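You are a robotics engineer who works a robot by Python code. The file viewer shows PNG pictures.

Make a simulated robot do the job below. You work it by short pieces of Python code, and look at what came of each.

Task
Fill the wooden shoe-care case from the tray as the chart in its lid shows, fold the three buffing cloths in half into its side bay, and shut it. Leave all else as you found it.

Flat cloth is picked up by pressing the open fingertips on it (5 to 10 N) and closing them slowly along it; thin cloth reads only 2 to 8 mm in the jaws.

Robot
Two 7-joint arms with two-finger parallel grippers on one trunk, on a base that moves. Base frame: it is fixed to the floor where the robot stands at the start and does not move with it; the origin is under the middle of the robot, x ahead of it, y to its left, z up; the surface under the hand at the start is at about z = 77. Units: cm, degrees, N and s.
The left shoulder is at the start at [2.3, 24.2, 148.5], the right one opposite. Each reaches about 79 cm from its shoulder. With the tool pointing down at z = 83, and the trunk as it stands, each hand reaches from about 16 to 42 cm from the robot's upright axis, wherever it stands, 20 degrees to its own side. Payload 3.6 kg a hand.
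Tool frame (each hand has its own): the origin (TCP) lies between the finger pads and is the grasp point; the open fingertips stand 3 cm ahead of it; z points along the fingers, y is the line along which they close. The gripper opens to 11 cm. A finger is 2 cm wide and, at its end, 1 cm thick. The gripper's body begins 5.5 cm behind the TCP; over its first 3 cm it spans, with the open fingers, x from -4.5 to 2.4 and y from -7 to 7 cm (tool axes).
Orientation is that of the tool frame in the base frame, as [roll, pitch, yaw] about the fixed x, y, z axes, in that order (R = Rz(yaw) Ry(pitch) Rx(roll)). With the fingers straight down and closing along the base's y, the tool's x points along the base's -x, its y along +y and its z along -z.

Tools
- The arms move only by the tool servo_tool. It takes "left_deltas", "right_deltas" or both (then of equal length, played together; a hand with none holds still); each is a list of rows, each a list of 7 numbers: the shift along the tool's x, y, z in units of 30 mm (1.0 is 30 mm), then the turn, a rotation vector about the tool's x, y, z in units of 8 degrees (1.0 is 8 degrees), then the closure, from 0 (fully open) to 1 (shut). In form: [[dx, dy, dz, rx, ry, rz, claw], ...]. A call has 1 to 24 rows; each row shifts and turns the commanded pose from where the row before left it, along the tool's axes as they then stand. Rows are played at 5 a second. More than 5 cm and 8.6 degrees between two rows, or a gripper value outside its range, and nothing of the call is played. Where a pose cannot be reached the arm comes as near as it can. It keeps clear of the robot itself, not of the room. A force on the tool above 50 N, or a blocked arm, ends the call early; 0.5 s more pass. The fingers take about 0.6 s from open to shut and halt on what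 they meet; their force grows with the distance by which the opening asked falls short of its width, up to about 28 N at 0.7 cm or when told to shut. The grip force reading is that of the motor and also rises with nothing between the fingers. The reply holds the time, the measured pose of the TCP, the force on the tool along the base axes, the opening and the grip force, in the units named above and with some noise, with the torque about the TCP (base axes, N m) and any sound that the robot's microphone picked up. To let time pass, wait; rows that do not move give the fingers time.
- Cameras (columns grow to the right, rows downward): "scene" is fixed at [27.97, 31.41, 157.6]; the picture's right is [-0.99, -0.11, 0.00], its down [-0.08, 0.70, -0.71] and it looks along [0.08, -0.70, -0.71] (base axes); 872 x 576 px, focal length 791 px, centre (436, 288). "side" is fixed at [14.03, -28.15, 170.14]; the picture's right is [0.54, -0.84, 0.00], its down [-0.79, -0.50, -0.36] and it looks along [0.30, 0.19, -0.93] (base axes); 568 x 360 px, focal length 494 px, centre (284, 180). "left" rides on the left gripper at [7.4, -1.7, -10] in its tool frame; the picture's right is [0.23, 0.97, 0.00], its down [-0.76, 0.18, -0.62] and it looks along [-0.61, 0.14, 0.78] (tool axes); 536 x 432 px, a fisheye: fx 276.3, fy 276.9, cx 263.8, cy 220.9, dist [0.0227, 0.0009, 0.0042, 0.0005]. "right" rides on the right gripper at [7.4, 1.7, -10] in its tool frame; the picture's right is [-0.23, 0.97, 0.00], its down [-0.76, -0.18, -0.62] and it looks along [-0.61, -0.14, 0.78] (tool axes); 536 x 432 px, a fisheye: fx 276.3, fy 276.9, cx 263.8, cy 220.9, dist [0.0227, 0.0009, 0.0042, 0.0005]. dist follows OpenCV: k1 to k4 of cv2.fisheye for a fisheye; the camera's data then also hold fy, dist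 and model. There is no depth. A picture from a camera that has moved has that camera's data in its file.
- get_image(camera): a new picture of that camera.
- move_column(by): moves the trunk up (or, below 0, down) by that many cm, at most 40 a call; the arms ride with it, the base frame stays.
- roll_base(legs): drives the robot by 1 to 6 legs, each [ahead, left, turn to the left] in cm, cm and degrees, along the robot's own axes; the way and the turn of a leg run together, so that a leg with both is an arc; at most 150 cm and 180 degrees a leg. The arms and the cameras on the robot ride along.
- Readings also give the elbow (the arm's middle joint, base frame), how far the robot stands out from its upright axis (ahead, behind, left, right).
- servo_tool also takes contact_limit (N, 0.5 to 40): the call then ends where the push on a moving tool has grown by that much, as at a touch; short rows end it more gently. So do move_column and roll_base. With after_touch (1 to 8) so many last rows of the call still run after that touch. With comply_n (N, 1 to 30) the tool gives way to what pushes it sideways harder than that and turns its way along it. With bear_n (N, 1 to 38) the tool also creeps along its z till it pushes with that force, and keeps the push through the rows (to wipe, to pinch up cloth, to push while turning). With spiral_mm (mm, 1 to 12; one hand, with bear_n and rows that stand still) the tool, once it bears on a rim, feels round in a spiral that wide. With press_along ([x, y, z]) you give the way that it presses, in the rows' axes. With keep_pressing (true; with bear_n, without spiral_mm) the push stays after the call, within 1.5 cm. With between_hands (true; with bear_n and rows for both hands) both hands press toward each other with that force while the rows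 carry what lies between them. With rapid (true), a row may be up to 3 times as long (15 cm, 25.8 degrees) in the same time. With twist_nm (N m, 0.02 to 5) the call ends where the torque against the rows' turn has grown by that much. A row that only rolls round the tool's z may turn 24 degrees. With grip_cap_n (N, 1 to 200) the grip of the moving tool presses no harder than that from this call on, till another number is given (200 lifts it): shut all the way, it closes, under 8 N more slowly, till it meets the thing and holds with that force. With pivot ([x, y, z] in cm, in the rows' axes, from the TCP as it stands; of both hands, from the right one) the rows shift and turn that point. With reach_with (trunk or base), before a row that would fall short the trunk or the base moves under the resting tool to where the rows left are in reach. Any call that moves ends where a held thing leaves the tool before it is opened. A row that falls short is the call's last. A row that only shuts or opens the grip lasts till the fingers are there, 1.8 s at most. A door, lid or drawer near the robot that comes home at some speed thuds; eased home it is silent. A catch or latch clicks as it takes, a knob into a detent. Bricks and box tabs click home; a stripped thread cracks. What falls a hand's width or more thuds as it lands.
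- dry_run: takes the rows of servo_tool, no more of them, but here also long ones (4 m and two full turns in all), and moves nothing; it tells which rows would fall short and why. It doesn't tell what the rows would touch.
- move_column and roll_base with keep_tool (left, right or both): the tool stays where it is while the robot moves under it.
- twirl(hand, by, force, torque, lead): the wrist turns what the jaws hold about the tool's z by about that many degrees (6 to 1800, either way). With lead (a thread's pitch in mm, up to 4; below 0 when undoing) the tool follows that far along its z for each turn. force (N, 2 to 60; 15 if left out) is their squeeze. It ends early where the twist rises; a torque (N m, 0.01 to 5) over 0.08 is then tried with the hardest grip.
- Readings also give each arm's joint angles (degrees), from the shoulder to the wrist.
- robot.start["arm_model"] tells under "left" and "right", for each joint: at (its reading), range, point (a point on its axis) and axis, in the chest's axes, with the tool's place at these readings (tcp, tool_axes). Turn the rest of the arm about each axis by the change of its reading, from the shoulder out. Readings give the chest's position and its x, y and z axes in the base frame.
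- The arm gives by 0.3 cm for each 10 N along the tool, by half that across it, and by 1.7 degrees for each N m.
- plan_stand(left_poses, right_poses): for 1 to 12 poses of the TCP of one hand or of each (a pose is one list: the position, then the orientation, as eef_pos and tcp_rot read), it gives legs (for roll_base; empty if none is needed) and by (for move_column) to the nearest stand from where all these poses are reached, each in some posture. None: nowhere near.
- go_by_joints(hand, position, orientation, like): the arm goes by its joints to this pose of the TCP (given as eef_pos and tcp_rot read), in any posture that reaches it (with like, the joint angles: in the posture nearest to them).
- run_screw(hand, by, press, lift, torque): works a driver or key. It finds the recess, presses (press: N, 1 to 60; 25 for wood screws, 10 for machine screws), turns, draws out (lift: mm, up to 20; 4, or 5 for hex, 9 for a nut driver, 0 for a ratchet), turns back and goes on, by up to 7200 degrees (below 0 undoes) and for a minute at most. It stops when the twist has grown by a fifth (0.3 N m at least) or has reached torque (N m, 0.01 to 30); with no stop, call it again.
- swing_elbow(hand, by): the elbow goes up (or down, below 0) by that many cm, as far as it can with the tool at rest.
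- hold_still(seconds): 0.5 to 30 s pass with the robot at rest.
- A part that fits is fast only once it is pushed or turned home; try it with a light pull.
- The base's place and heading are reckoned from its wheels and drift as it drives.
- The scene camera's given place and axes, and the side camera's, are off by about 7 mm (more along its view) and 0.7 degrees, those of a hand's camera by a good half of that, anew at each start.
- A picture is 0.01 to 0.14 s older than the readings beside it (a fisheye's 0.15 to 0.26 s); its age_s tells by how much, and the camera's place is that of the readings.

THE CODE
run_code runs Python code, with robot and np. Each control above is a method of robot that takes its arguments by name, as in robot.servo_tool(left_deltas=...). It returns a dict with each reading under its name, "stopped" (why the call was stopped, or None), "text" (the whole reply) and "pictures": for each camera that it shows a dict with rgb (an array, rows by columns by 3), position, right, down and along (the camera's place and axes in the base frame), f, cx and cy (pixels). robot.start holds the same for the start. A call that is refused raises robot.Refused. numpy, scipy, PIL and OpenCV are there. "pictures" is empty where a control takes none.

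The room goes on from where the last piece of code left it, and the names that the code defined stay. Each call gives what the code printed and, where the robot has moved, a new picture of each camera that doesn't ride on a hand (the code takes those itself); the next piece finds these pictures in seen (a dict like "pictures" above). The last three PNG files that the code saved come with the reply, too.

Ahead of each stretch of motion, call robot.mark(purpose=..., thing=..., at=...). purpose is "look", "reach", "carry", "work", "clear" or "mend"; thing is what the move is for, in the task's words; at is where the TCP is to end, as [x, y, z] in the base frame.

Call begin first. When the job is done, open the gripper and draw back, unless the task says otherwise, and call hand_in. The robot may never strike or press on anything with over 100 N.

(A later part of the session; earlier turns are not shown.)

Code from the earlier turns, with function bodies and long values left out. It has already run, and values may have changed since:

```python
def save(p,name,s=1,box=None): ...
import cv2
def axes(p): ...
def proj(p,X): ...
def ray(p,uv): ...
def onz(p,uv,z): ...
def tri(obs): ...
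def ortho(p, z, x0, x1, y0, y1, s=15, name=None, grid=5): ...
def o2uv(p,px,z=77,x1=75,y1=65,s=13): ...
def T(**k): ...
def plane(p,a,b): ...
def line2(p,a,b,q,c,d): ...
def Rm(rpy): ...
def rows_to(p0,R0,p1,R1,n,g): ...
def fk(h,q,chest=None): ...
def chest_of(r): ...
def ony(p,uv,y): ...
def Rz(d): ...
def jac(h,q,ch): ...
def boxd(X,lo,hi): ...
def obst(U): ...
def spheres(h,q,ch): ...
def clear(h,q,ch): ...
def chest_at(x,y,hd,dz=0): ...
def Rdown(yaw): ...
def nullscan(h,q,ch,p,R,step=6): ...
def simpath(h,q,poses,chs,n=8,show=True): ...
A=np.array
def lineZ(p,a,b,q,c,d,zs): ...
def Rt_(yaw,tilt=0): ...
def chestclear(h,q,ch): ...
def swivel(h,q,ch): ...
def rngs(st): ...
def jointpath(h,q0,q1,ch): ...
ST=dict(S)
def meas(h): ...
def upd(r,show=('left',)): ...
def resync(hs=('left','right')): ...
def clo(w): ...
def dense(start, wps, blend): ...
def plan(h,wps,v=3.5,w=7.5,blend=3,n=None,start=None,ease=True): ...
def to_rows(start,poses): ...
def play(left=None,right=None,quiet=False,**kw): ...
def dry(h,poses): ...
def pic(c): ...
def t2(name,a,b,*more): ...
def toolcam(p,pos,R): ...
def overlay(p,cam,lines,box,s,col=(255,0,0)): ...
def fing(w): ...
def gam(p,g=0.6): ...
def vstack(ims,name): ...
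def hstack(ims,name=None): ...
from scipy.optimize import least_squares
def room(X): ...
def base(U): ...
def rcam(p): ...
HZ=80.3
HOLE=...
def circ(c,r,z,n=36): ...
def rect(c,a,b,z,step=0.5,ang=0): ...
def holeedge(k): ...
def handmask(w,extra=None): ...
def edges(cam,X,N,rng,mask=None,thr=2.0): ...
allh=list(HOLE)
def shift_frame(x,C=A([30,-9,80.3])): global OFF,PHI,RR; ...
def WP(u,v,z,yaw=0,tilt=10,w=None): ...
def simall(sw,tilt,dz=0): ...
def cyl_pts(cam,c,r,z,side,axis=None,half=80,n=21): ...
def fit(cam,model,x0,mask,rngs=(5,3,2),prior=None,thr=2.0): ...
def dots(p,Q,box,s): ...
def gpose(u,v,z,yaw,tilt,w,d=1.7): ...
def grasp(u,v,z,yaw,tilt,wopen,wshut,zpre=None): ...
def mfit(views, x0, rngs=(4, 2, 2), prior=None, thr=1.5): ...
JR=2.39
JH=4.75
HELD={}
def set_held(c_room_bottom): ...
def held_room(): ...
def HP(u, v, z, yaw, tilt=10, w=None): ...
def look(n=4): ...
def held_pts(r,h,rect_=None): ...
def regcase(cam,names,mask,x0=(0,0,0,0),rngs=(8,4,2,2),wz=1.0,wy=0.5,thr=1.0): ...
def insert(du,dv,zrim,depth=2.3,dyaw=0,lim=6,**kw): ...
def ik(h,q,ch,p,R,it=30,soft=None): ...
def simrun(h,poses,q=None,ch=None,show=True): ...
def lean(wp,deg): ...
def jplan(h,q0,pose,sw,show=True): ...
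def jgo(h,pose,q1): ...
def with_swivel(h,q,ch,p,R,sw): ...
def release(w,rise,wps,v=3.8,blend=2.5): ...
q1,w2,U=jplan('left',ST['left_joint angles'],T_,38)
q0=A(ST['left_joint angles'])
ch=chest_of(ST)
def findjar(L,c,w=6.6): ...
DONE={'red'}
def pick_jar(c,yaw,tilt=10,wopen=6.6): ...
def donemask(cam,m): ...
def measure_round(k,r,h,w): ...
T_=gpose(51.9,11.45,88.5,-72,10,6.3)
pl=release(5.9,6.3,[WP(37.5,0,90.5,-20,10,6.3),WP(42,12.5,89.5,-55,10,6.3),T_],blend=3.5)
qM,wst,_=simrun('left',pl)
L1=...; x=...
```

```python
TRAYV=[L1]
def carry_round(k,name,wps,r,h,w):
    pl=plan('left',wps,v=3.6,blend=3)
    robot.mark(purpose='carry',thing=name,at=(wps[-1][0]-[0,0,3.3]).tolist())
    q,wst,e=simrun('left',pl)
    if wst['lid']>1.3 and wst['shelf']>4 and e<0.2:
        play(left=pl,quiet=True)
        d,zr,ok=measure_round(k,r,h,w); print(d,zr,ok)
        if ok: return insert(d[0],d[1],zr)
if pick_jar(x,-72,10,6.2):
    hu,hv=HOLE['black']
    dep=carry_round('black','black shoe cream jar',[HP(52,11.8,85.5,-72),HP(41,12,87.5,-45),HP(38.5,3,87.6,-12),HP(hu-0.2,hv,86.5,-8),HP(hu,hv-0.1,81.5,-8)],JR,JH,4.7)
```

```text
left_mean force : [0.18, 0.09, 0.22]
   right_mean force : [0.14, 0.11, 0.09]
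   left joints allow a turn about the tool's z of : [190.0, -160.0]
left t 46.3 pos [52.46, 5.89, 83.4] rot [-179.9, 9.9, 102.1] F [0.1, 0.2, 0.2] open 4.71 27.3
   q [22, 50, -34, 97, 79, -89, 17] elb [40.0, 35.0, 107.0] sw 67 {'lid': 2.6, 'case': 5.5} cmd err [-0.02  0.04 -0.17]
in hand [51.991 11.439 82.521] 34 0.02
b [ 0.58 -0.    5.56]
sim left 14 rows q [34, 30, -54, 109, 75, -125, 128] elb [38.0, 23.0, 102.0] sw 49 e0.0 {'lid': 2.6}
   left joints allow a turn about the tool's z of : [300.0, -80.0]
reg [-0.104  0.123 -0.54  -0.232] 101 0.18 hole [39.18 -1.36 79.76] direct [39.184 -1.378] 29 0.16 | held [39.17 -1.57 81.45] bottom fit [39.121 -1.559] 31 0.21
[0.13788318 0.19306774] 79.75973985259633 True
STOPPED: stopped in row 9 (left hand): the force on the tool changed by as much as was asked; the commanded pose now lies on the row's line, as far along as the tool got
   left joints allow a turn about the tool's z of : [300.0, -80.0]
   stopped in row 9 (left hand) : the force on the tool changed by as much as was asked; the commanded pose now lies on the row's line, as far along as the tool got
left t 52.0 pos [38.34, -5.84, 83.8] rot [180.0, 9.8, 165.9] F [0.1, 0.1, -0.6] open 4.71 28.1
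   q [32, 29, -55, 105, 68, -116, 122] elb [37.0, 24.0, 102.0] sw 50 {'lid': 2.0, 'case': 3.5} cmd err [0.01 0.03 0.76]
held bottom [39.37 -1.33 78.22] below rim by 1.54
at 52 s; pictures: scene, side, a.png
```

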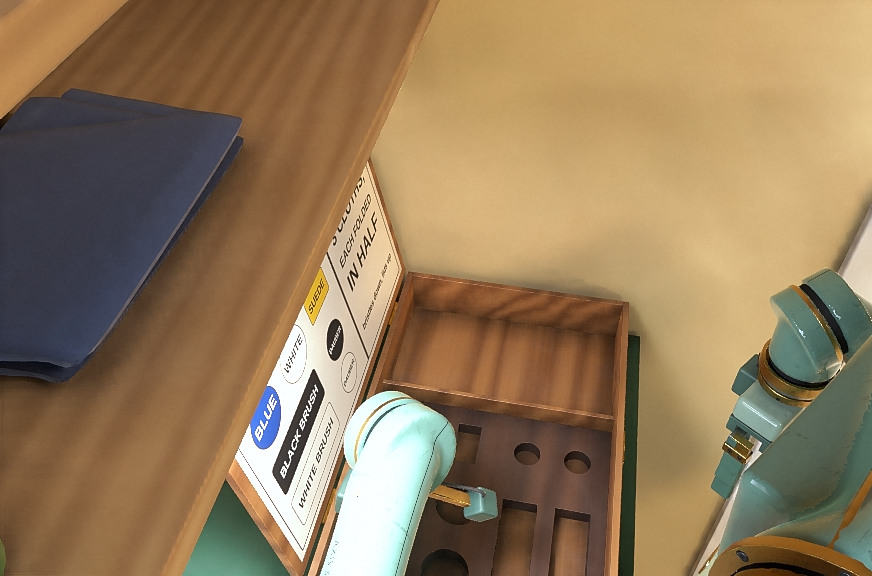

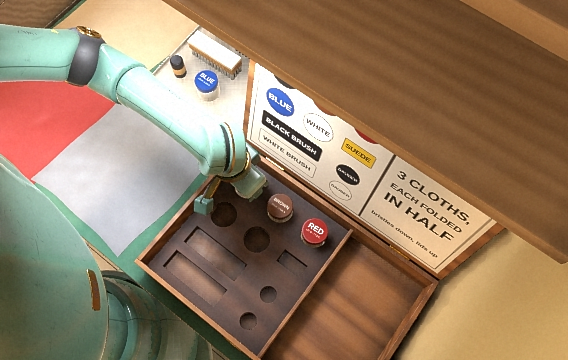

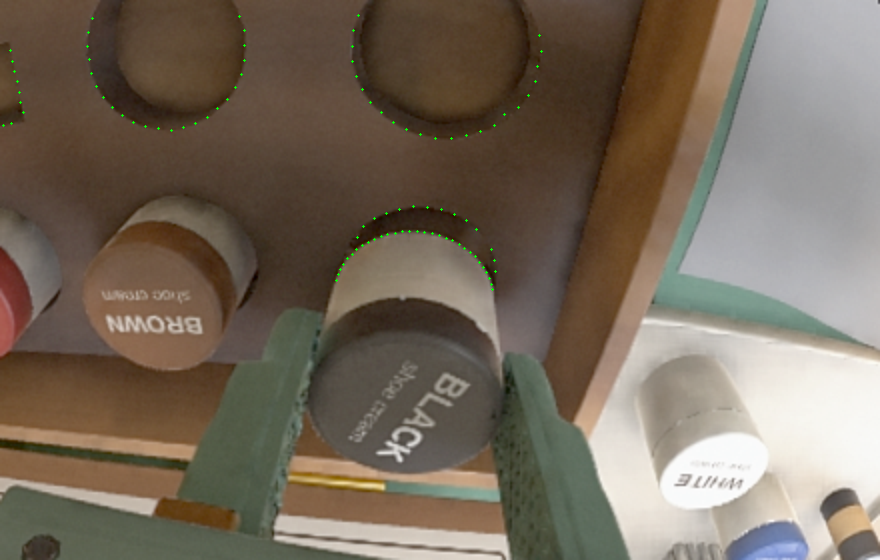

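```python
resync(('left',)); DONE.add('black')
T_=gpose(44.7,11.35,88.5,-45,10,6.4)
pl=release(5.4,6.3,[WP(39,5,90.2,-22,10,6.4),T_],blend=2.5)
qM,wst,_=simrun('left',pl)
if wst['lid']>1.5 and wst['shelf']>4:
    robot.mark(purpose='reach',thing='white shoe cream jar',at=base([44.5,11.6,83.4]).tolist())
    play(left=pl,quiet=True)
    L1=look(); x,n,e=findjar(L1,(44.7,11.35),6.3); TRAYV.append(L1)
    if n>30 and e<0.4 and np.hypot(x[0]-44.7,x[1]-11.35)<0.7 and pick_jar(x,-45,10,6.3):
        hu,hv=HOLE['white']
        dep=carry_round('white','white shoe cream jar',[HP(44.2,11.5,87.3,-45),HP(36,3,87.6,-30),HP(hu,hv,86.5,-20),HP(hu,hv-0.1,81.4,-20)],JR,JH,4.7)
```

```text
sim left 10 rows q [21, 58, -40, 120, 77, -98, 69] elb [40.0, 38.0, 109.0] sw 72 e0.0 {'lid': 2.0, 'case': 3.5}
   left joints allow a turn about the tool's z of : [240.0, -110.0]
jar [44.946 11.396 82.578] 40 0.29
   left_mean force : [0.23, 0.02, 0.35]
   right_mean force : [0.01, 0.04, 0.05]
   left joints allow a turn about the tool's z of : [240.0, -150.0]
left t 57.7 pos [45.22, 6.42, 83.55] rot [-179.9, 10.1, 129.6] F [0.3, 0.0, 0.3] open 4.69 27.8
   q [19, 55, -43, 113, 68, -89, 63] elb [39.0, 37.0, 108.0] sw 73 {'lid': 2.2, 'case': 4.3} cmd err [-0.11  0.02 -0.08]
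in hand [44.925 11.312 82.563] 33 0.02
b [0.58 0.01 5.67]
sim left 12 rows q [41, 16, -65, 102, 74, -126, 128] elb [36.0, 16.0, 102.0] sw 46 e0.0 {'lid': 2.5}
   left joints allow a turn about the tool's z of : [300.0, -70.0]
reg [-0.195  0.021 -0.159 -0.326] 151 0.25 hole [31.85 -9.32 80.14] direct [31.82  -9.294] 33 0.31 | held [32.06 -9.46 81.4 ] bottom fit [31.996 -9.433] 31 0.19
[-0.07434592  0.10618463] 80.14111795773607 True
STOPPED: stopped in row 9 (left hand): the force on the tool changed by as much as was asked; the commanded pose now lies on the row's line, as far along as the tool got
   left joints allow a turn about the tool's z of : [310.0, -70.0]
   stopped in row 9 (left hand) : the force on the tool changed by as much as was asked; the commanded pose now lies on the row's line, as far along as the tool got
left t 63.1 pos [30.24, -12.99, 83.9] rot [-179.8, 10.0, 154.3] F [0.1, -0.2, -0.8] open 4.69 27.9
   q [39, 16, -66, 98, 67, -118, 122] elb [35.0, 16.0, 101.0] sw 46 {'case': 3.7} cmd err [ 0.07 -0.01  0.42]
held bottom [32.04 -9.35 78.21] below rim by 1.93
at 63 s; pictures: scene, side, a.png
```

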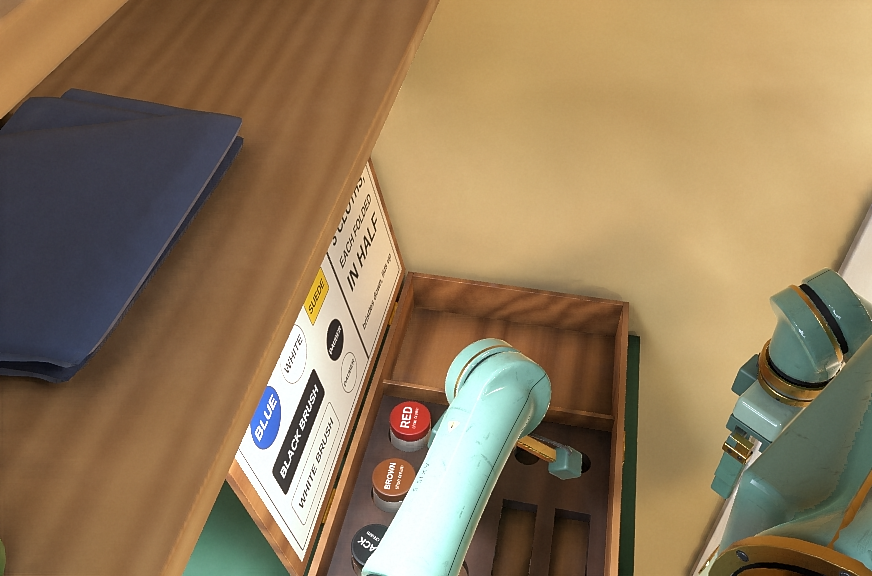

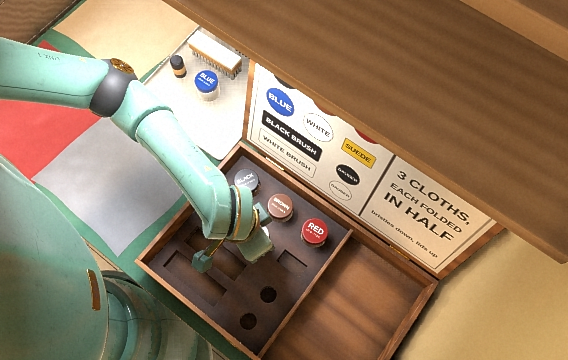

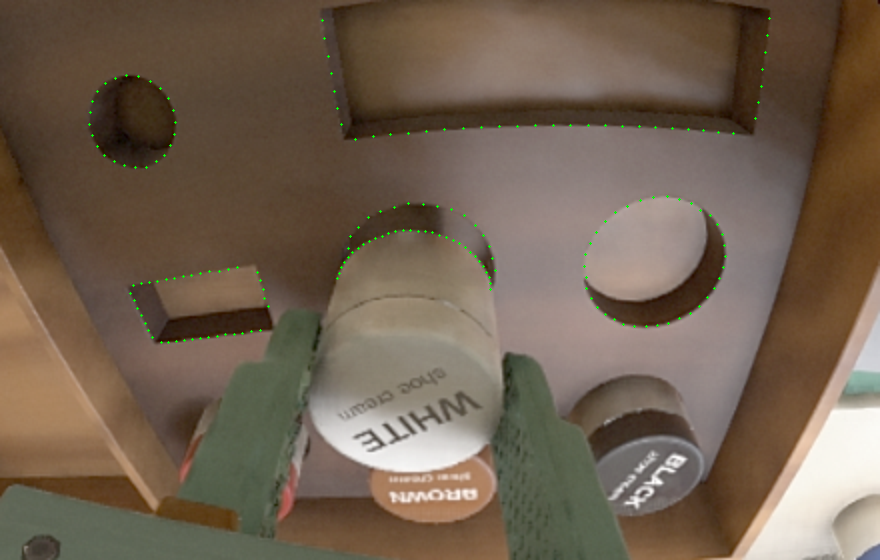

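```python
resync(('left',)); DONE.add('white')
T_=gpose(52.1,19.35,88.6,-15,10,6.6)
pl=release(5.8,6.3,[WP(39,7,90.4,-18,10,6.6),T_],blend=3)
qM,wst,_=simrun('left',pl)
if wst['lid']>1.5 and wst['shelf']>4:
    robot.mark(purpose='reach',thing='blue shoe cream jar',at=base([51.8,19.4,83.5]).tolist())
    play(left=pl,quiet=True)
    L1=look(); x,n,e=findjar(L1,(52.1,19.35),6.5); TRAYV.append(L1)
    if n>30 and e<0.4 and np.hypot(x[0]-52.1,x[1]-19.35)<0.7 and pick_jar(x,-15,10,6.5):
        TRAYV.append(look())
        hu,hv=HOLE['blue']
        dep=carry_round('blue','blue shoe cream jar',[HP(51,18.8,84.5,-15),HP(39,8.5,87.8,-22),HP(hu,hv,87.3,-25),HP(hu,hv-0.05,81.4,-25)],JR,JH,4.7)
```

```text
sim left 15 rows q [19, 69, -37, 111, 79, -87, 83] elb [41.0, 41.0, 114.0] sw 86 e0.0 {'lid': 1.5, 'case': 3.6}
at 63 s; pictures: none, as the robot has not moved
```

```python
pl=release(5.8,6.3,[WP(38.5,9,90.4,-18,10,6.6),T_],blend=3)
qM,wst,_=simrun('left',pl)
if wst['lid']>1.5 and wst['shelf']>4:
    robot.mark(purpose='reach',thing='blue shoe cream jar',at=base([51.8,19.4,83.5]).tolist())
    play(left=pl,quiet=True)
    L1=look(); x,n,e=findjar(L1,(52.1,19.35),6.5); TRAYV.append(L1)
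    if n>30 and e<0.4 and np.hypot(x[0]-52.1,x[1]-19.35)<0.7 and pick_jar(x,-15,10,6.5):
        TRAYV.append(look())
        hu,hv=HOLE['blue']
        dep=carry_round('blue','blue shoe cream jar',[HP(51,18.8,84.5,-15),HP(38.5,9,87.8,-22),HP(hu,hv,87.3,-25),HP(hu,hv-0.05,81.4,-25)],JR,JH,4.7)
```

```text
sim left 15 rows q [19, 69, -37, 111, 79, -87, 83] elb [41.0, 41.0, 114.0] sw 86 e0.0 {'lid': 2.7, 'case': 3.6}
   left joints allow a turn about the tool's z of : [250.0, -90.0]
jar [52.061 19.212 82.402] 41 0.02
   left_mean force : [-0.05, 0.01, 0.25]
   right_mean force : [0.15, 0.07, -0.14]
   left joints allow a turn about the tool's z of : [250.0, -140.0]
left t 69.2 pos [52.92, 13.47, 83.41] rot [-179.9, 10.0, 159.4] F [0.3, 0.0, 0.4] open 4.71 28.1
   q [18, 64, -41, 105, 72, -80, 80] elb [40.0, 40.0, 112.0] sw 86 {} cmd err [-0.18  0.12 -0.04]
in hand [52.02  19.285 82.511] 34 0.18
b [0.53 0.02 5.59]
sim left 13 rows q [33, 30, -63, 118, 73, -125, 123] elb [37.0, 24.0, 102.0] sw 49 e0.0 {'lid': 3.4}
   left joints allow a turn about the tool's z of : [310.0, -80.0]
reg [-0.176  0.185 -0.712 -0.259] 152 0.26 hole [31.91 -1.27 79.59] direct [31.92  -1.292] 33 0.3 | held [31.87 -1.53 81.41] bottom fit [31.756 -1.492] 31 0.21
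[0.23328184 0.19205245] 79.5882259395784 True
STOPPED: stopped in row 9 (left hand): the force on the tool changed by as much as was asked; the commanded pose now lies on the row's line, as far along as the tool got
   left joints allow a turn about the tool's z of : [320.0, -90.0]
   stopped in row 9 (left hand) : the force on the tool changed by as much as was asked; the commanded pose now lies on the row's line, as far along as the tool got
left t 74.7 pos [31.19, -5.0, 83.76] rot [-180.0, 10.2, 149.6] F [-0.2, -0.1, -0.8] open 4.71 27.8
   q [32, 30, -65, 114, 66, -116, 118] elb [37.0, 24.0, 102.0] sw 50 {'case': 3.5} cmd err [-0.07 -0.01  0.94]
held bottom [32.24 -1.33 78.16] below rim by 1.43
at 75 s; pictures: scene, side, a.png
```

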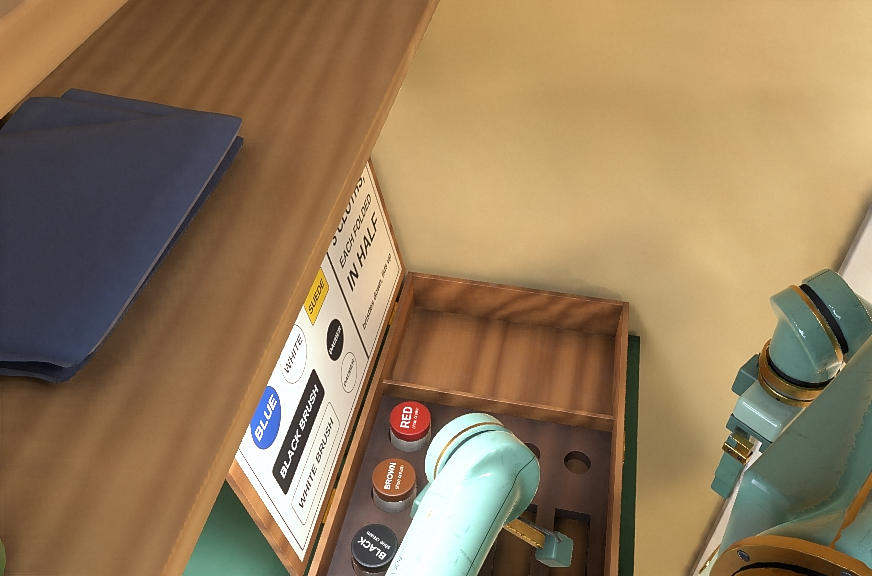

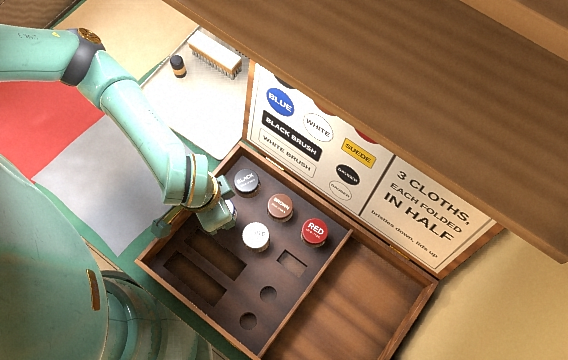

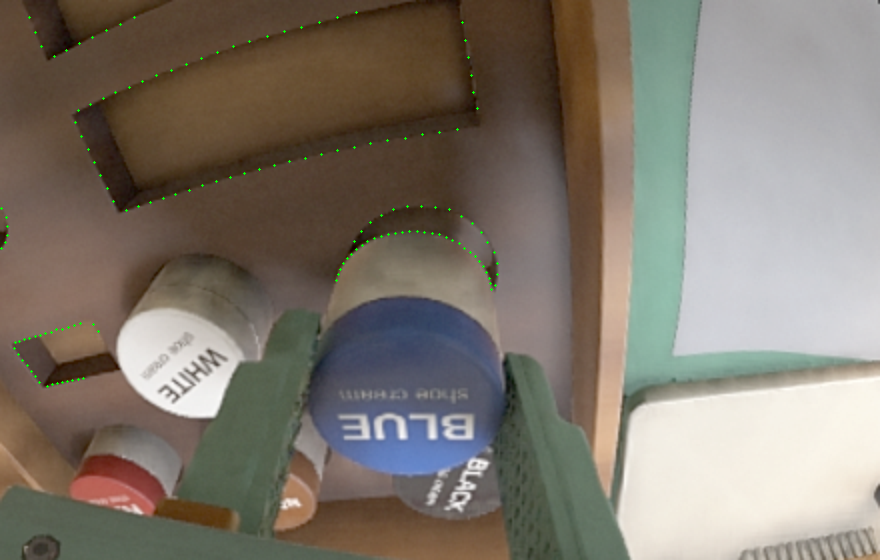

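```python
resync(('left',)); DONE.add('blue')
for L in TRAYV: print(L['position'].round(1))
hstack([ortho(TRAYV[0],82.6,46,72,6,32,24),ortho(TRAYV[2],82.6,46,72,6,32,24)],'a.png')
```

```text
[47.6 19.8 97. ]
[36.9 16.8 96.9]
[42.6 20.3 97.2]
[42.5 20.1 92. ]
at 75 s; pictures: a.png
```

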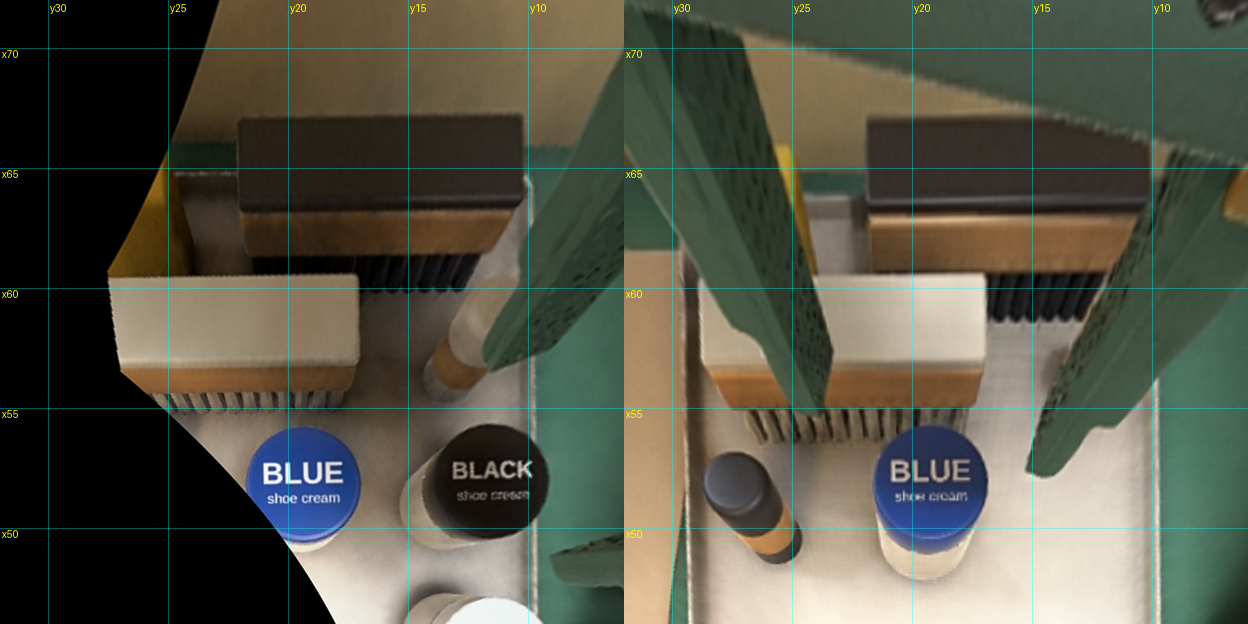

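```python
DR=1.35
T_=gpose(52.0,27.3,88.6,-25,10,5.0)
M=WP(33.0,2,91,-25,10,5.0)
pl=release(5.6,6.0,[M]); qM,wst,_=simrun('left',pl); q1,w2,U=jplan('left',qM,T_,40)
if min(w2.get('lid',9),w2.get('shelf',9))>1.6 and U[:,2].min()>87.3:
    robot.mark(purpose='clear',thing='blue shoe cream jar',at=M[0].tolist())
    play(left=pl,quiet=True)
    robot.mark(purpose='reach',thing='black dauber',at=base([51.7,27.4,83.5]).tolist())
    jgo('left',T_,q1)
    L1=look(); TRAYV.append(L1)
    x,n,e=fit(L1,lambda x:cyl_pts(L1,x[:2],x[2],82.45,'far',half=100,n=31),[52,27.3,1.33],handmask(5.0),rngs=(7,3,2),prior=[0,0,3]);print(x,n,e);Q=list(fit.q)
    print(fit(L1,lambda y:cyl_pts(L1,x[:2],y[0],y[1],'near',half=75,n=31),[1.33,77.75],None,rngs=(4,2)));Q+=list(fit.q)
    dots(L1,Q,(120,40,420,290),3).save('a.png')
```

```text
sim left 6 rows q [36, 37, -61, 127, 83, -130, 129] elb [40.0, 26.0, 104.0] sw 55 e0.0 {'case': 3.5}
jplan [-7, 32, 22, 112, 77, -122, 48] sw 40 e0.0 {'lid': -0.2} 
   tcp [[33.0, 2.0, 91.0], [36.4, 2.0, 91.5], [40.2, 3.7, 91.4], [44.1, 7.1, 90.9], [47.6, 12.3, 90.1], [50.2, 19.2, 89.2], [51.7, 27.4, 88.6]]
at 75 s; pictures: none, as the robot has not moved
```

```python
M=WP(37,10,90.5,-25,10,5.0)
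pl=release(5.6,6.3,[M],blend=2); qM,wst,_=simrun('left',pl); q1,w2,U=jplan('left',qM,T_,40)
if min(w2.get('lid',9),w2.get('shelf',9),wst['shelf']-2)>1.6 and U[:,2].min()>87.3:
    robot.mark(purpose='clear',thing='blue shoe cream jar',at=M[0].tolist())
    play(left=pl,quiet=True)
    robot.mark(purpose='reach',thing='black dauber',at=base([51.7,27.4,83.5]).tolist())
    jgo('left',T_,q1)
    L1=look(); TRAYV.append(L1)
    x,n,e=fit(L1,lambda x:cyl_pts(L1,x[:2],x[2],82.45,'far',half=100,n=31),[52,27.3,1.33],handmask(5.0),rngs=(7,3,2),prior=[0,0,3]);print(x,n,e);Q=list(fit.q)
    print(fit(L1,lambda y:cyl_pts(L1,x[:2],y[0],y[1],'near',half=75,n=31),[1.33,77.75],None,rngs=(4,2)));Q+=list(fit.q)
    dots(L1,Q,(120,40,420,290),3).save('a.png')
```

```text
sim left 9 rows q [27, 55, -53, 133, 77, -113, 112] elb [41.0, 36.0, 109.0] sw 69 e0.0 {'case': 3.5}
jplan [-7, 32, 22, 112, 77, -122, 48] sw 40 e0.0 {'lid': 1.1} 
   tcp [[37.0, 10.0, 90.5], [40.3, 8.9, 91.4], [43.7, 9.3, 92.0], [46.9, 11.4, 92.0], [49.7, 15.2, 91.4], [51.4, 20.6, 90.2], [51.7, 27.4, 88.6]]
at 75 s; pictures: none, as the robot has not moved
```

```python
M=WP(42,15,89.5,-25,10,5.0)
pl=release(5.6,6.3,[WP(37,7,90.5,-25,10,5.0),M],blend=2); qM,wst,_=simrun('left',pl); q1,w2,U=jplan('left',qM,T_,48)
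if min(w2.get('lid',9),w2.get('shelf',9),wst.get('shelf',9)-2)>1.6 and U[:,2].min()>87.3:
    robot.mark(purpose='clear',thing='blue shoe cream jar',at=M[0].tolist())
    play(left=pl,quiet=True)
    robot.mark(purpose='reach',thing='black dauber',at=base([51.7,27.4,83.5]).tolist())
    jgo('left',T_,q1)
    L1=look(); TRAYV.append(L1)
    x,n,e=fit(L1,lambda x:cyl_pts(L1,x[:2],x[2],82.45,'far',half=100,n=31),[52,27.3,1.33],handmask(5.0),rngs=(7,3,2),prior=[0,0,3]);print(x,n,e);Q=list(fit.q)
    print(fit(L1,lambda y:cyl_pts(L1,x[:2],y[0],y[1],'near',half=75,n=31),[1.33,77.75],None,rngs=(4,2)));Q+=list(fit.q)
    dots(L1,Q,(120,40,420,290),3).save('a.png')
```

```text
sim left 10 rows q [20, 66, -46, 129, 74, -96, 96] elb [41.0, 40.0, 113.0] sw 82 e0.0 {'lid': 5.4, 'case': 3.5}
jplan [-10, 38, 19, 112, 78, -115, 50] sw 48 e0.0 {'lid': 3.3} 
   tcp [[42.0, 15.0, 89.5], [44.4, 13.8, 90.3], [46.7, 13.9, 90.8], [48.9, 15.3, 91.0], [50.6, 18.1, 90.7], [51.7, 22.1, 89.9], [51.7, 27.4, 88.6]]
   left joints allow a turn about the tool's z of : [270.0, -80.0]
left t 79.6 pos [53.87, 21.44, 88.5] rot [-179.9, 10.1, 149.2] F [0.0, -0.2, 0.2] open 4.99 0.0
   q [-11, 41, 18, 112, 78, -112, 50] elb [29.0, 42.0, 103.0] sw 52 {} cmd err [ 0.   -0.01 -0.1 ]
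[51.624 27.259  1.371] 31 0.08
(array([ 1.376, 77.727]), 31, 0.24)
at 80 s; pictures: scene, side, a.png
```

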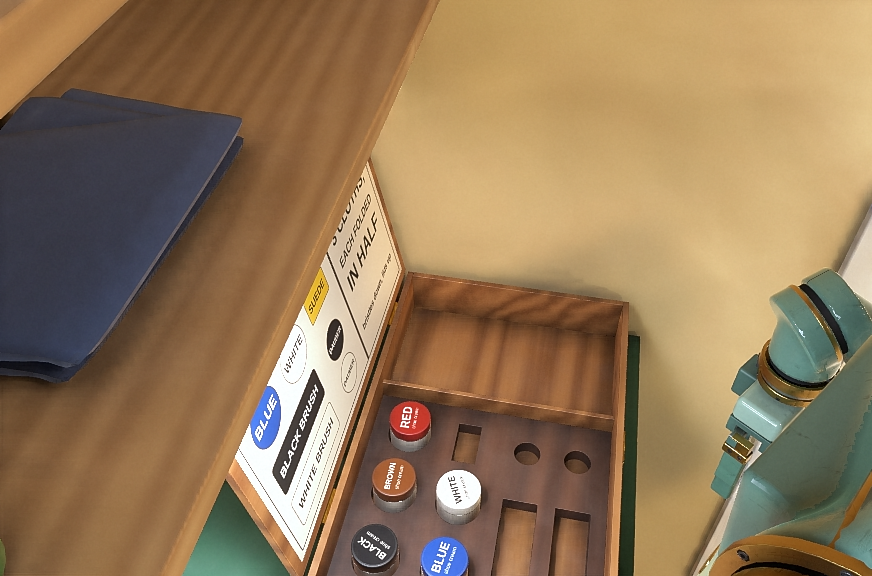

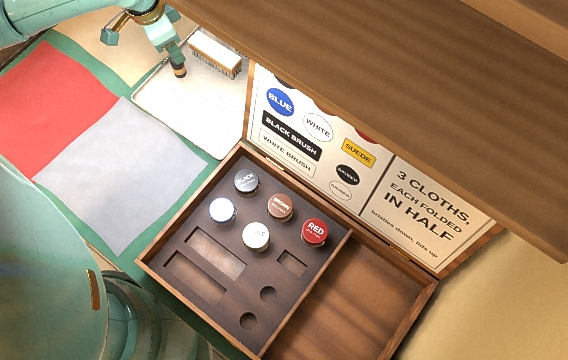

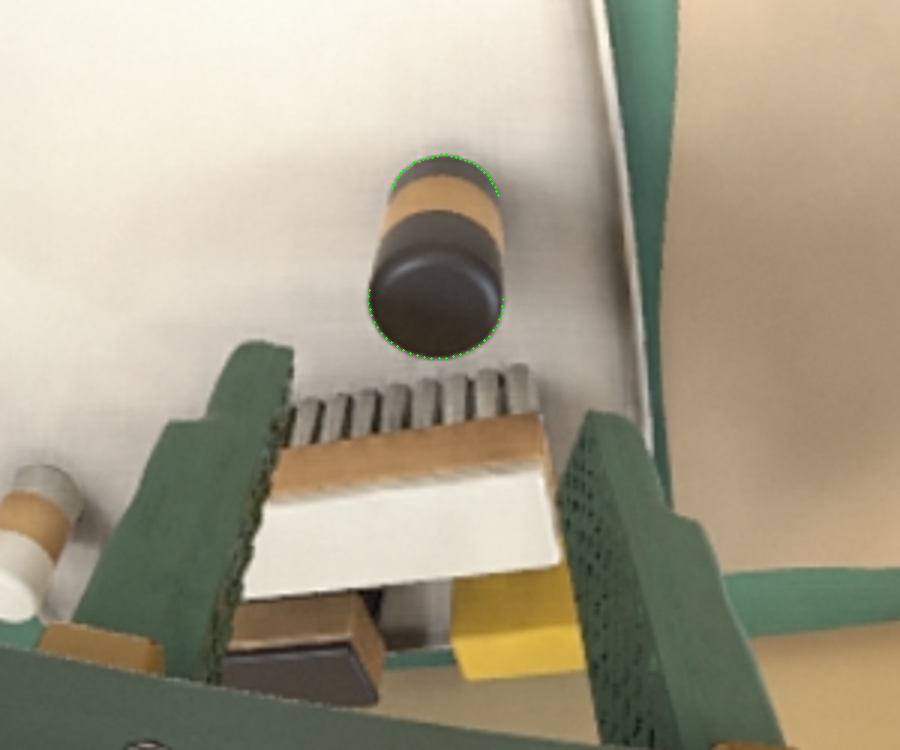

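```python
DR=1.375
def regcase(cam,names,mask,x0=(0,0,0,0),rngs=(8,4,2,2),wz=1.0,wy=0.5,thr=1.0,wt=1.5):
    E=[holeedge(k) for k in names]; X=np.concatenate([e[0] for e in E]);N=np.concatenate([e[1] for e in E]); C=A([30,-9,HZ])
    f=lambda x,X=X:(X-C)@Rm([x[4],x[5],x[3]]).T+C+x[:3]
    x=np.r_[A(x0,float),0,0]
    for rg in rngs:
        q,nn,ok=edges(cam,f(x),N,rg,mask,thr)
        res=lambda x:np.r_[((proj(cam,f(x))-q)*nn).sum(1)[ok],wz*x[2],wy*x[3],wt*x[4],wt*x[5]]
        x=least_squares(res,x,loss='soft_l1',f_scale=0.4).x
    r=res(x)[:-4]; regcase.q=q[ok]; regcase.f=lambda X:f(x,A(X,float))
    return x.round(2),int(ok.sum()),round(float(np.median(np.abs(r))),2)
def pick_daub(c,yaw,tilt=10,wopen=5.0):
    grasp(c[0],c[1],83.5,yaw,tilt,wopen,1.5)
    G=look(); mk=handmask(2.7)
    md=lambda x:[np.concatenate(z) for z in zip(cyl_pts(G,x[:2],DR,x[2]+4.72,'far',half=65,n=21),cyl_pts(G,x[:2],DR,x[2],'near',half=70,n=21))]
    x,n,e=fit(G,md,[c[0],c[1],77.73],mk,rngs=(6,3,2),prior=[0,0,8],thr=1); print('in hand',x,n,e)
    set_held(x); print('b',HELD['b'].round(2))
    return 2.3<ST['left_opening']<3.0 and e<0.5
if pick_daub(x,-25):
    hu,hv=HOLE['bdaub']
    dep=carry_round('bdaub','black dauber',[HP(50.5,26.5,83.5,-25),HP(37,8,87.8,-32),HP(hu+1,hv+2,87,-40),HP(hu,hv-0.1,81.4,-40)],DR,4.75,2.7)
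```

```text
left_mean force : [-0.01, 0.03, 0.92]
   right_mean force : [0.06, -0.2, -0.27]
   left joints allow a turn about the tool's z of : [230.0, -280.0]
left t 82.1 pos [53.52, 21.43, 83.49] rot [-180.0, 10.1, 149.1] F [0.1, 0.1, 1.1] open 2.66 28.4
   q [-11, 36, 14, 106, 69, -103, 42] elb [28.0, 41.0, 102.0] sw 50 {} cmd err [ 0.03 -0.01 -0.01]
in hand [51.578 27.311 77.802] 36 0.09
b [0.8  0.02 5.63]
sim left 18 rows q [41, 1, -66, 90, 66, -123, 107] elb [30.0, 9.0, 102.0] sw 37 e0.0 {'chest': 5.3}
   left joints allow a turn about the tool's z of : [290.0, -70.0]
reg [-0.36 -0.05 -0.33 -0.32  0.6   0.25] 123 0.24 hole [ 25.01 -17.12  79.91] direct [ 24.994 -17.149] 41 0.19 | held [ 25.48 -17.22  81.4 ] bottom fit [ 25.441 -17.235] 31 0.23
[-0.36566093  0.06557377] 79.90671730946684 True
STOPPED: stopped in row 9 (left hand): the force on the tool changed by as much as was asked; the commanded pose now lies on the row's line, as far along as the tool got
   left joints allow a turn about the tool's z of : [290.0, -80.0]
   stopped in row 9 (left hand) : the force on the tool changed by as much as was asked; the commanded pose now lies on the row's line, as far along as the tool got
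left t 88.7 pos [22.78, -20.17, 83.84] rot [-179.9, 10.0, 134.4] F [0.0, -0.4, 2.2] open 2.66 27.8
   q [39, 1, -68, 85, 61, -114, 103] elb [30.0, 10.0, 101.0] sw 38 {'case': 3.6} cmd err [ 0.05 -0.06  0.6 ]
held bottom [ 25.1  -17.19  78.15] below rim by 1.76
at 89 s; pictures: scene, side, a.png
```

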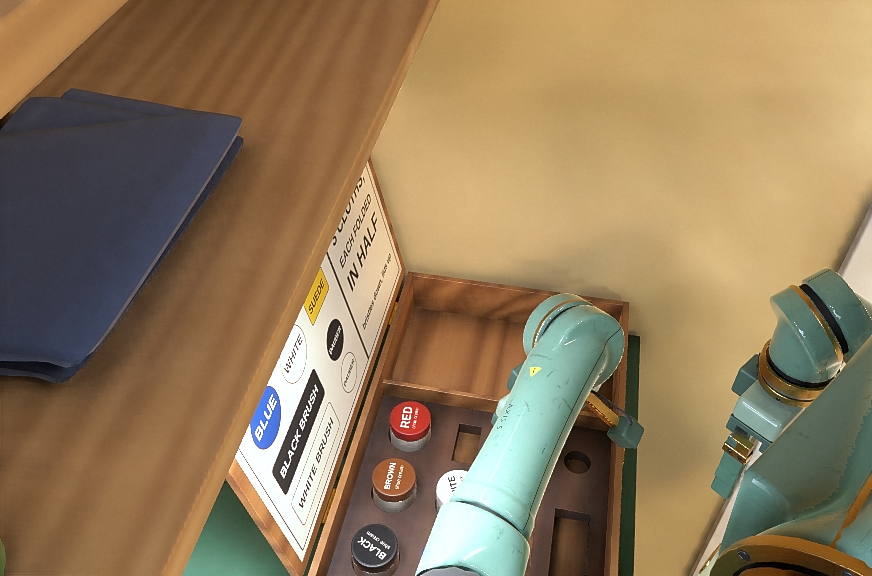

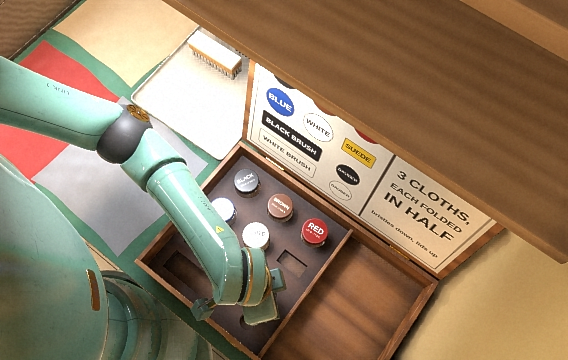

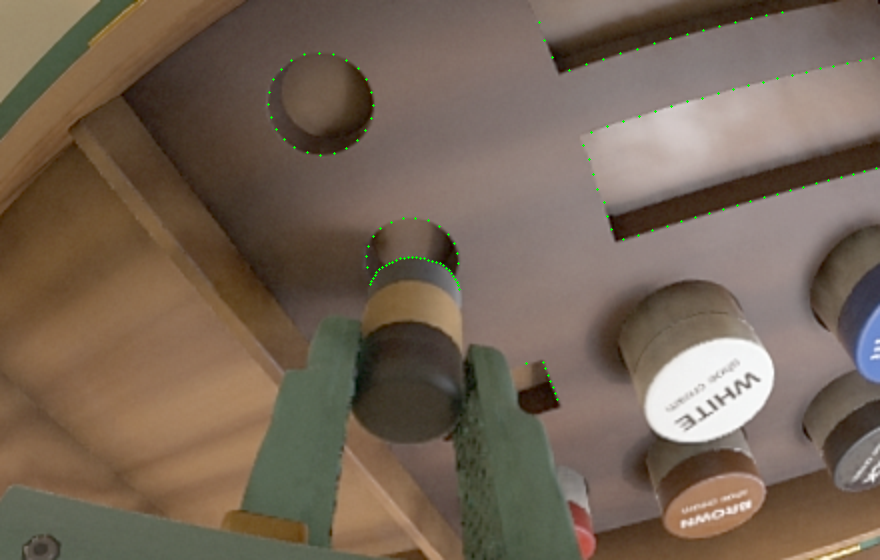

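```python
resync(('left',)); DONE.add('bdaub')
T_=gpose(59.1,11.5,88.6,-65,10,4.8)
pl=release(3.9,6.3,[WP(37.5,9,90.4,-50,10,4.8),WP(48,14,89.5,-60,10,4.8),T_],blend=4)
qM,wst,_=simrun('left',pl)
if wst['lid']>1.5 and wst['shelf']>3:
    robot.mark(purpose='reach',thing='white dauber',at=base([59,11.8,83.5]).tolist())
    play(left=pl)
    L1=look(); TRAYV.append(L1)
    md=lambda x:[np.concatenate(z) for z in zip(cyl_pts(L1,x[:2],DR,x[2]+4.72,'far',half=95,n=21),cyl_pts(L1,x[:2],DR,x[2],'near',half=75,n=21))]
    x,n,e=fit(L1,md,[59.1,11.5,77.75],handmask(4.8),rngs=(7,3,2),prior=[0,0,8],thr=1);print(x,n,e)
    dots(L1,fit.q,(100,0,500,290),2).save('a.png')
```

```text
sim left 19 rows q [35, 51, -35, 86, 87, -95, 19] elb [42.0, 32.0, 109.0] sw 66 e0.0 {'lid': 3.3, 'case': 3.5, 'chest': 5.1}
   left joints allow a turn about the tool's z of : [190.0, -150.0]
left t 93.2 pos [59.57, 5.12, 88.7] rot [-179.9, 9.9, 109.1] F [0.0, 0.2, 0.0] open 4.88 0.0
   q [35, 51, -36, 87, 87, -95, 19] elb [43.0, 32.0, 109.0] sw 66 {} cmd err [ 0.06 -0.03  0.1 ]
[59.187 11.257 78.009] 39 0.24
at 93 s; pictures: scene, side, a.png
```

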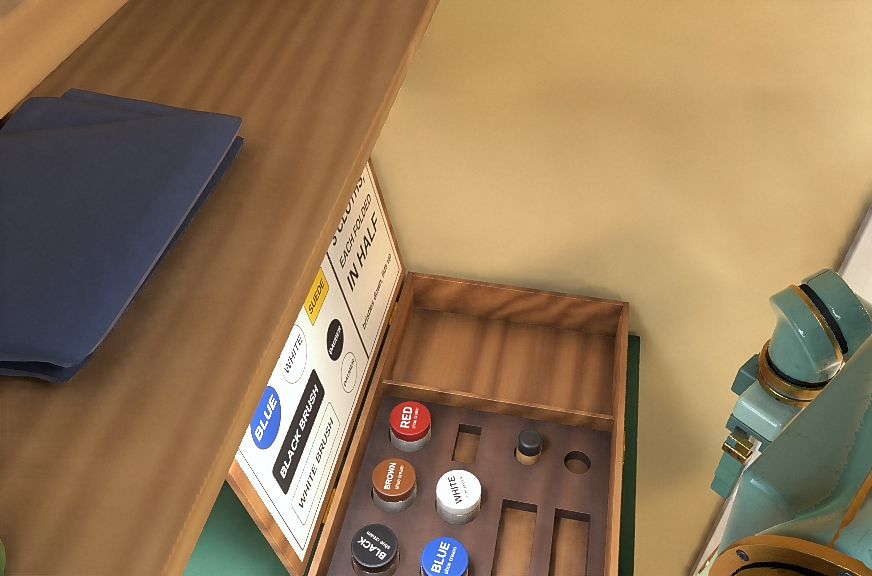

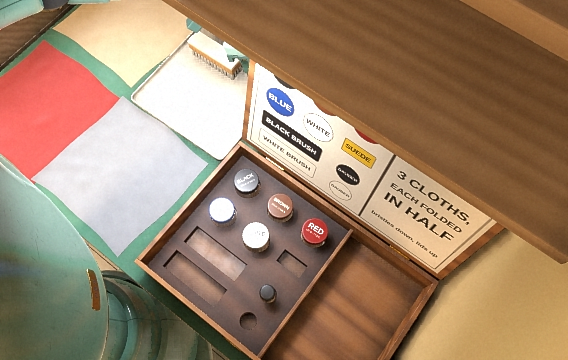

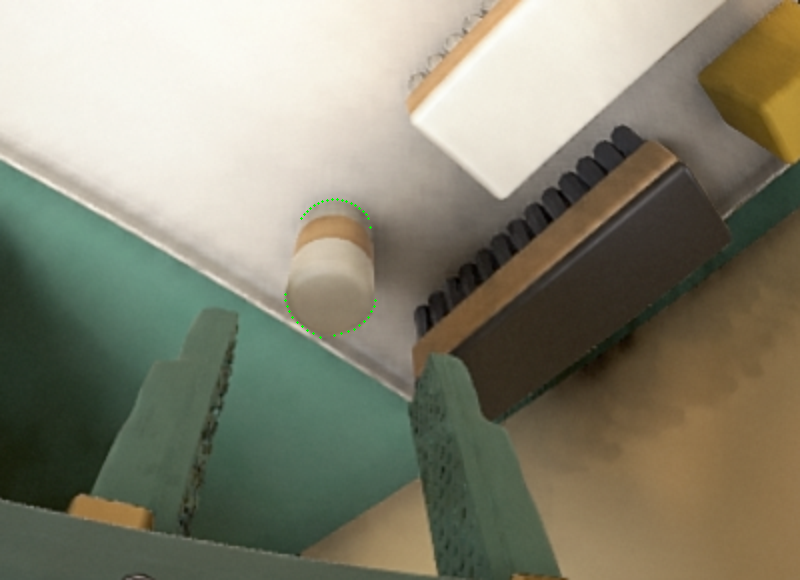

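```python
if pick_daub(x,-65,10,4.8):
    hu,hv=HOLE['wdaub']
    dep=carry_round('wdaub','white dauber',[HP(58.6,11.6,84.5,-65),HP(46,13.5,86.5,-58),HP(35,6,87.8,-48),HP(hu+0.5,hv+1.5,87,-28),HP(hu-0.35,hv-0.05,81.4,-28)],DR,4.75,2.7)
```

```text
left_mean force : [-0.18, 0.01, 0.19]
   right_mean force : [0.01, 0.04, -0.04]
   left joints allow a turn about the tool's z of : [180.0, -160.0]
left t 95.7 pos [59.63, 4.94, 83.55] rot [-179.9, 9.8, 109.1] F [-0.2, 0.1, 0.2] open 2.66 28.3
   q [33, 46, -36, 79, 81, -88, 13] elb [42.0, 31.0, 107.0] sw 65 {} cmd err [0.06 0.04 0.05]
in hand [59.099 11.483 78.006] 35 0.04
b [ 0.87 -0.04  5.48]
sim left 19 rows q [44, -3, -77, 90, 72, -125, 133] elb [29.0, 7.0, 103.0] sw 42 e0.0 {'lid': 2.7, 'chest': 4.5}
   left joints allow a turn about the tool's z of : [310.0, -50.0]
reg [-0.3  -0.02 -0.28 -0.1   1.06  0.28] 133 0.44 hole [ 19.36 -17.1   79.92] direct [ 19.313 -17.157] 36 0.15 | held [ 19.3  -17.13  81.4 ] bottom fit [ 19.34  -17.092] 31 0.25
[ 0.07999545 -0.05300827] 79.92138908913827 False
at 100 s; pictures: scene, side, a.png
```

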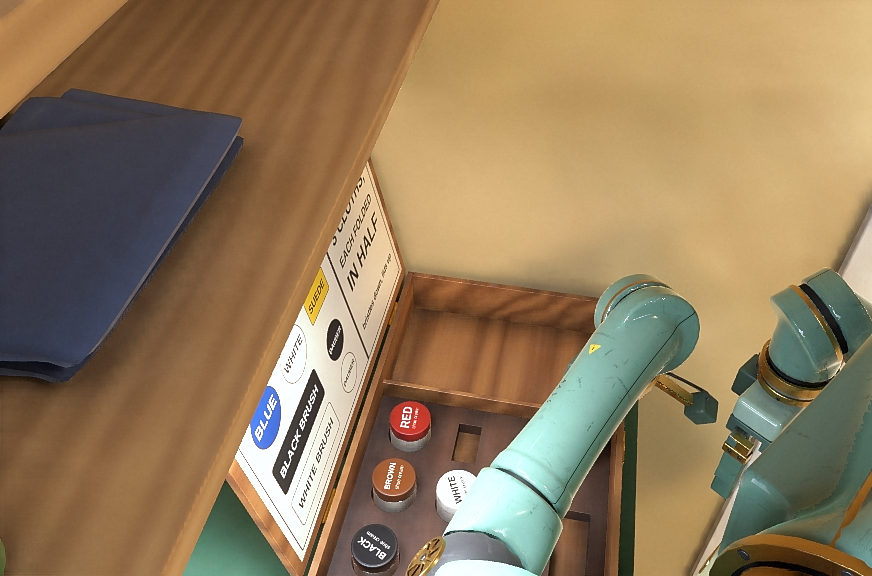

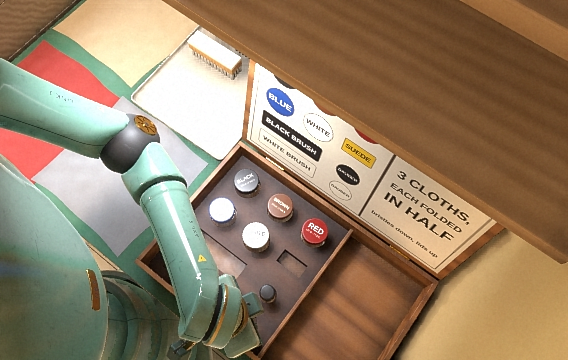

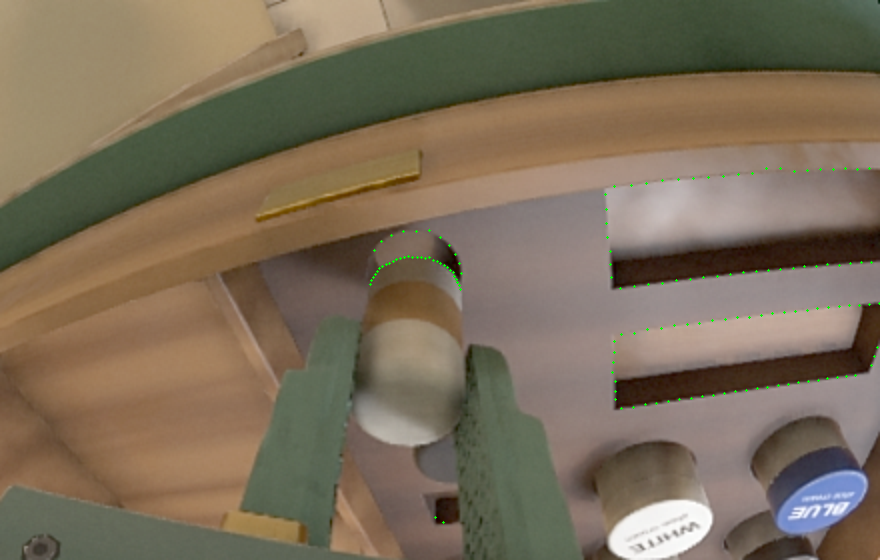

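```python
dep=insert(0.05,-0.07,80.0)
L=TRAYV[-1]
def boxtop(x,a,b,z): return rect(x[:2],a,b,z,0.5,x[2])
for k,c,cams in [('wbrush',(58.8,22.9),[TRAYV[0],TRAYV[2],TRAYV[4]]),('bbrush',(65.4,16.1),[TRAYV[0],TRAYV[-1]])]:
    for L in cams: print(k,L['position'].round(0),fit(L,lambda x:rect(x[:2],x[3],x[4],82.55,0.5,x[2]),[*c,0,3.6,11.8],handmask(6),rngs=(4,2,2),prior=[0,0,0.1,1,1]))
hstack([ortho(TRAYV[-1],82.6,52,72,6,32,24),ortho(TRAYV[4],82.6,52,72,10,36,24)],'a.png')
```

```text
STOPPED: stopped in row 9 (left hand): the force on the tool changed by as much as was asked; the commanded pose now lies on the row's line, as far along as the tool got
   left joints allow a turn about the tool's z of : [310.0, -50.0]
   stopped in row 9 (left hand) : the force on the tool changed by as much as was asked; the commanded pose now lies on the row's line, as far along as the tool got
left t 102.5 pos [17.12, -19.66, 83.81] rot [180.0, 9.9, 145.9] F [-0.2, 0.5, 2.4] open 2.66 28.0
   q [41, -4, -77, 85, 64, -118, 126] elb [28.0, 8.0, 102.0] sw 40 {'case': 3.6} cmd err [-0.04  0.    0.61]
held bottom [ 19.32 -17.22  78.27] below rim by 1.73
Traceback (most recent call last):
  File "code45", line 6, in <module>
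    for L in cams: print(k,L['position'].round(0),fit(L,lambda x:rect(x[:2],x[3],x[4],82.55,0.5,x[2]),[*c,0,3.6,11.8],handmask(6),rngs=(4,2,2),prior=[0,0,0.1,1,1]))
                                                  ~~~^^^^^^^^^^^^^^^^^^^^^^^^^^^^^^^^^^^^^^^^^^^^^^^^^^^^^^^^^^^^^^^^^^^^^^^^^^^^^^^^^^^^^^^^^^^^^^^^^^^^^^^^^^^^^^
  File "code21", line 11, in fit
    x=least_squares(res,x,loss='soft_l1',f_scale=0.4).x
      ~~~~~~~~~~~~~^^^^^^^^^^^^^^^^^^^^^^^^^^^^^^^^^^
  File "code21", line 10, in <lambda>
    res=lambda x:np.r_[((proj(cam,model(x)[0])-q)*nn).sum(1)[ok],pw*(x-x0)]
                         ~~~~~~~~~~~~~~~~~~~~~^~
ValueError: operands could not be broadcast together with shapes (66,2) (60,2)
at 102 s; pictures: scene, side
```

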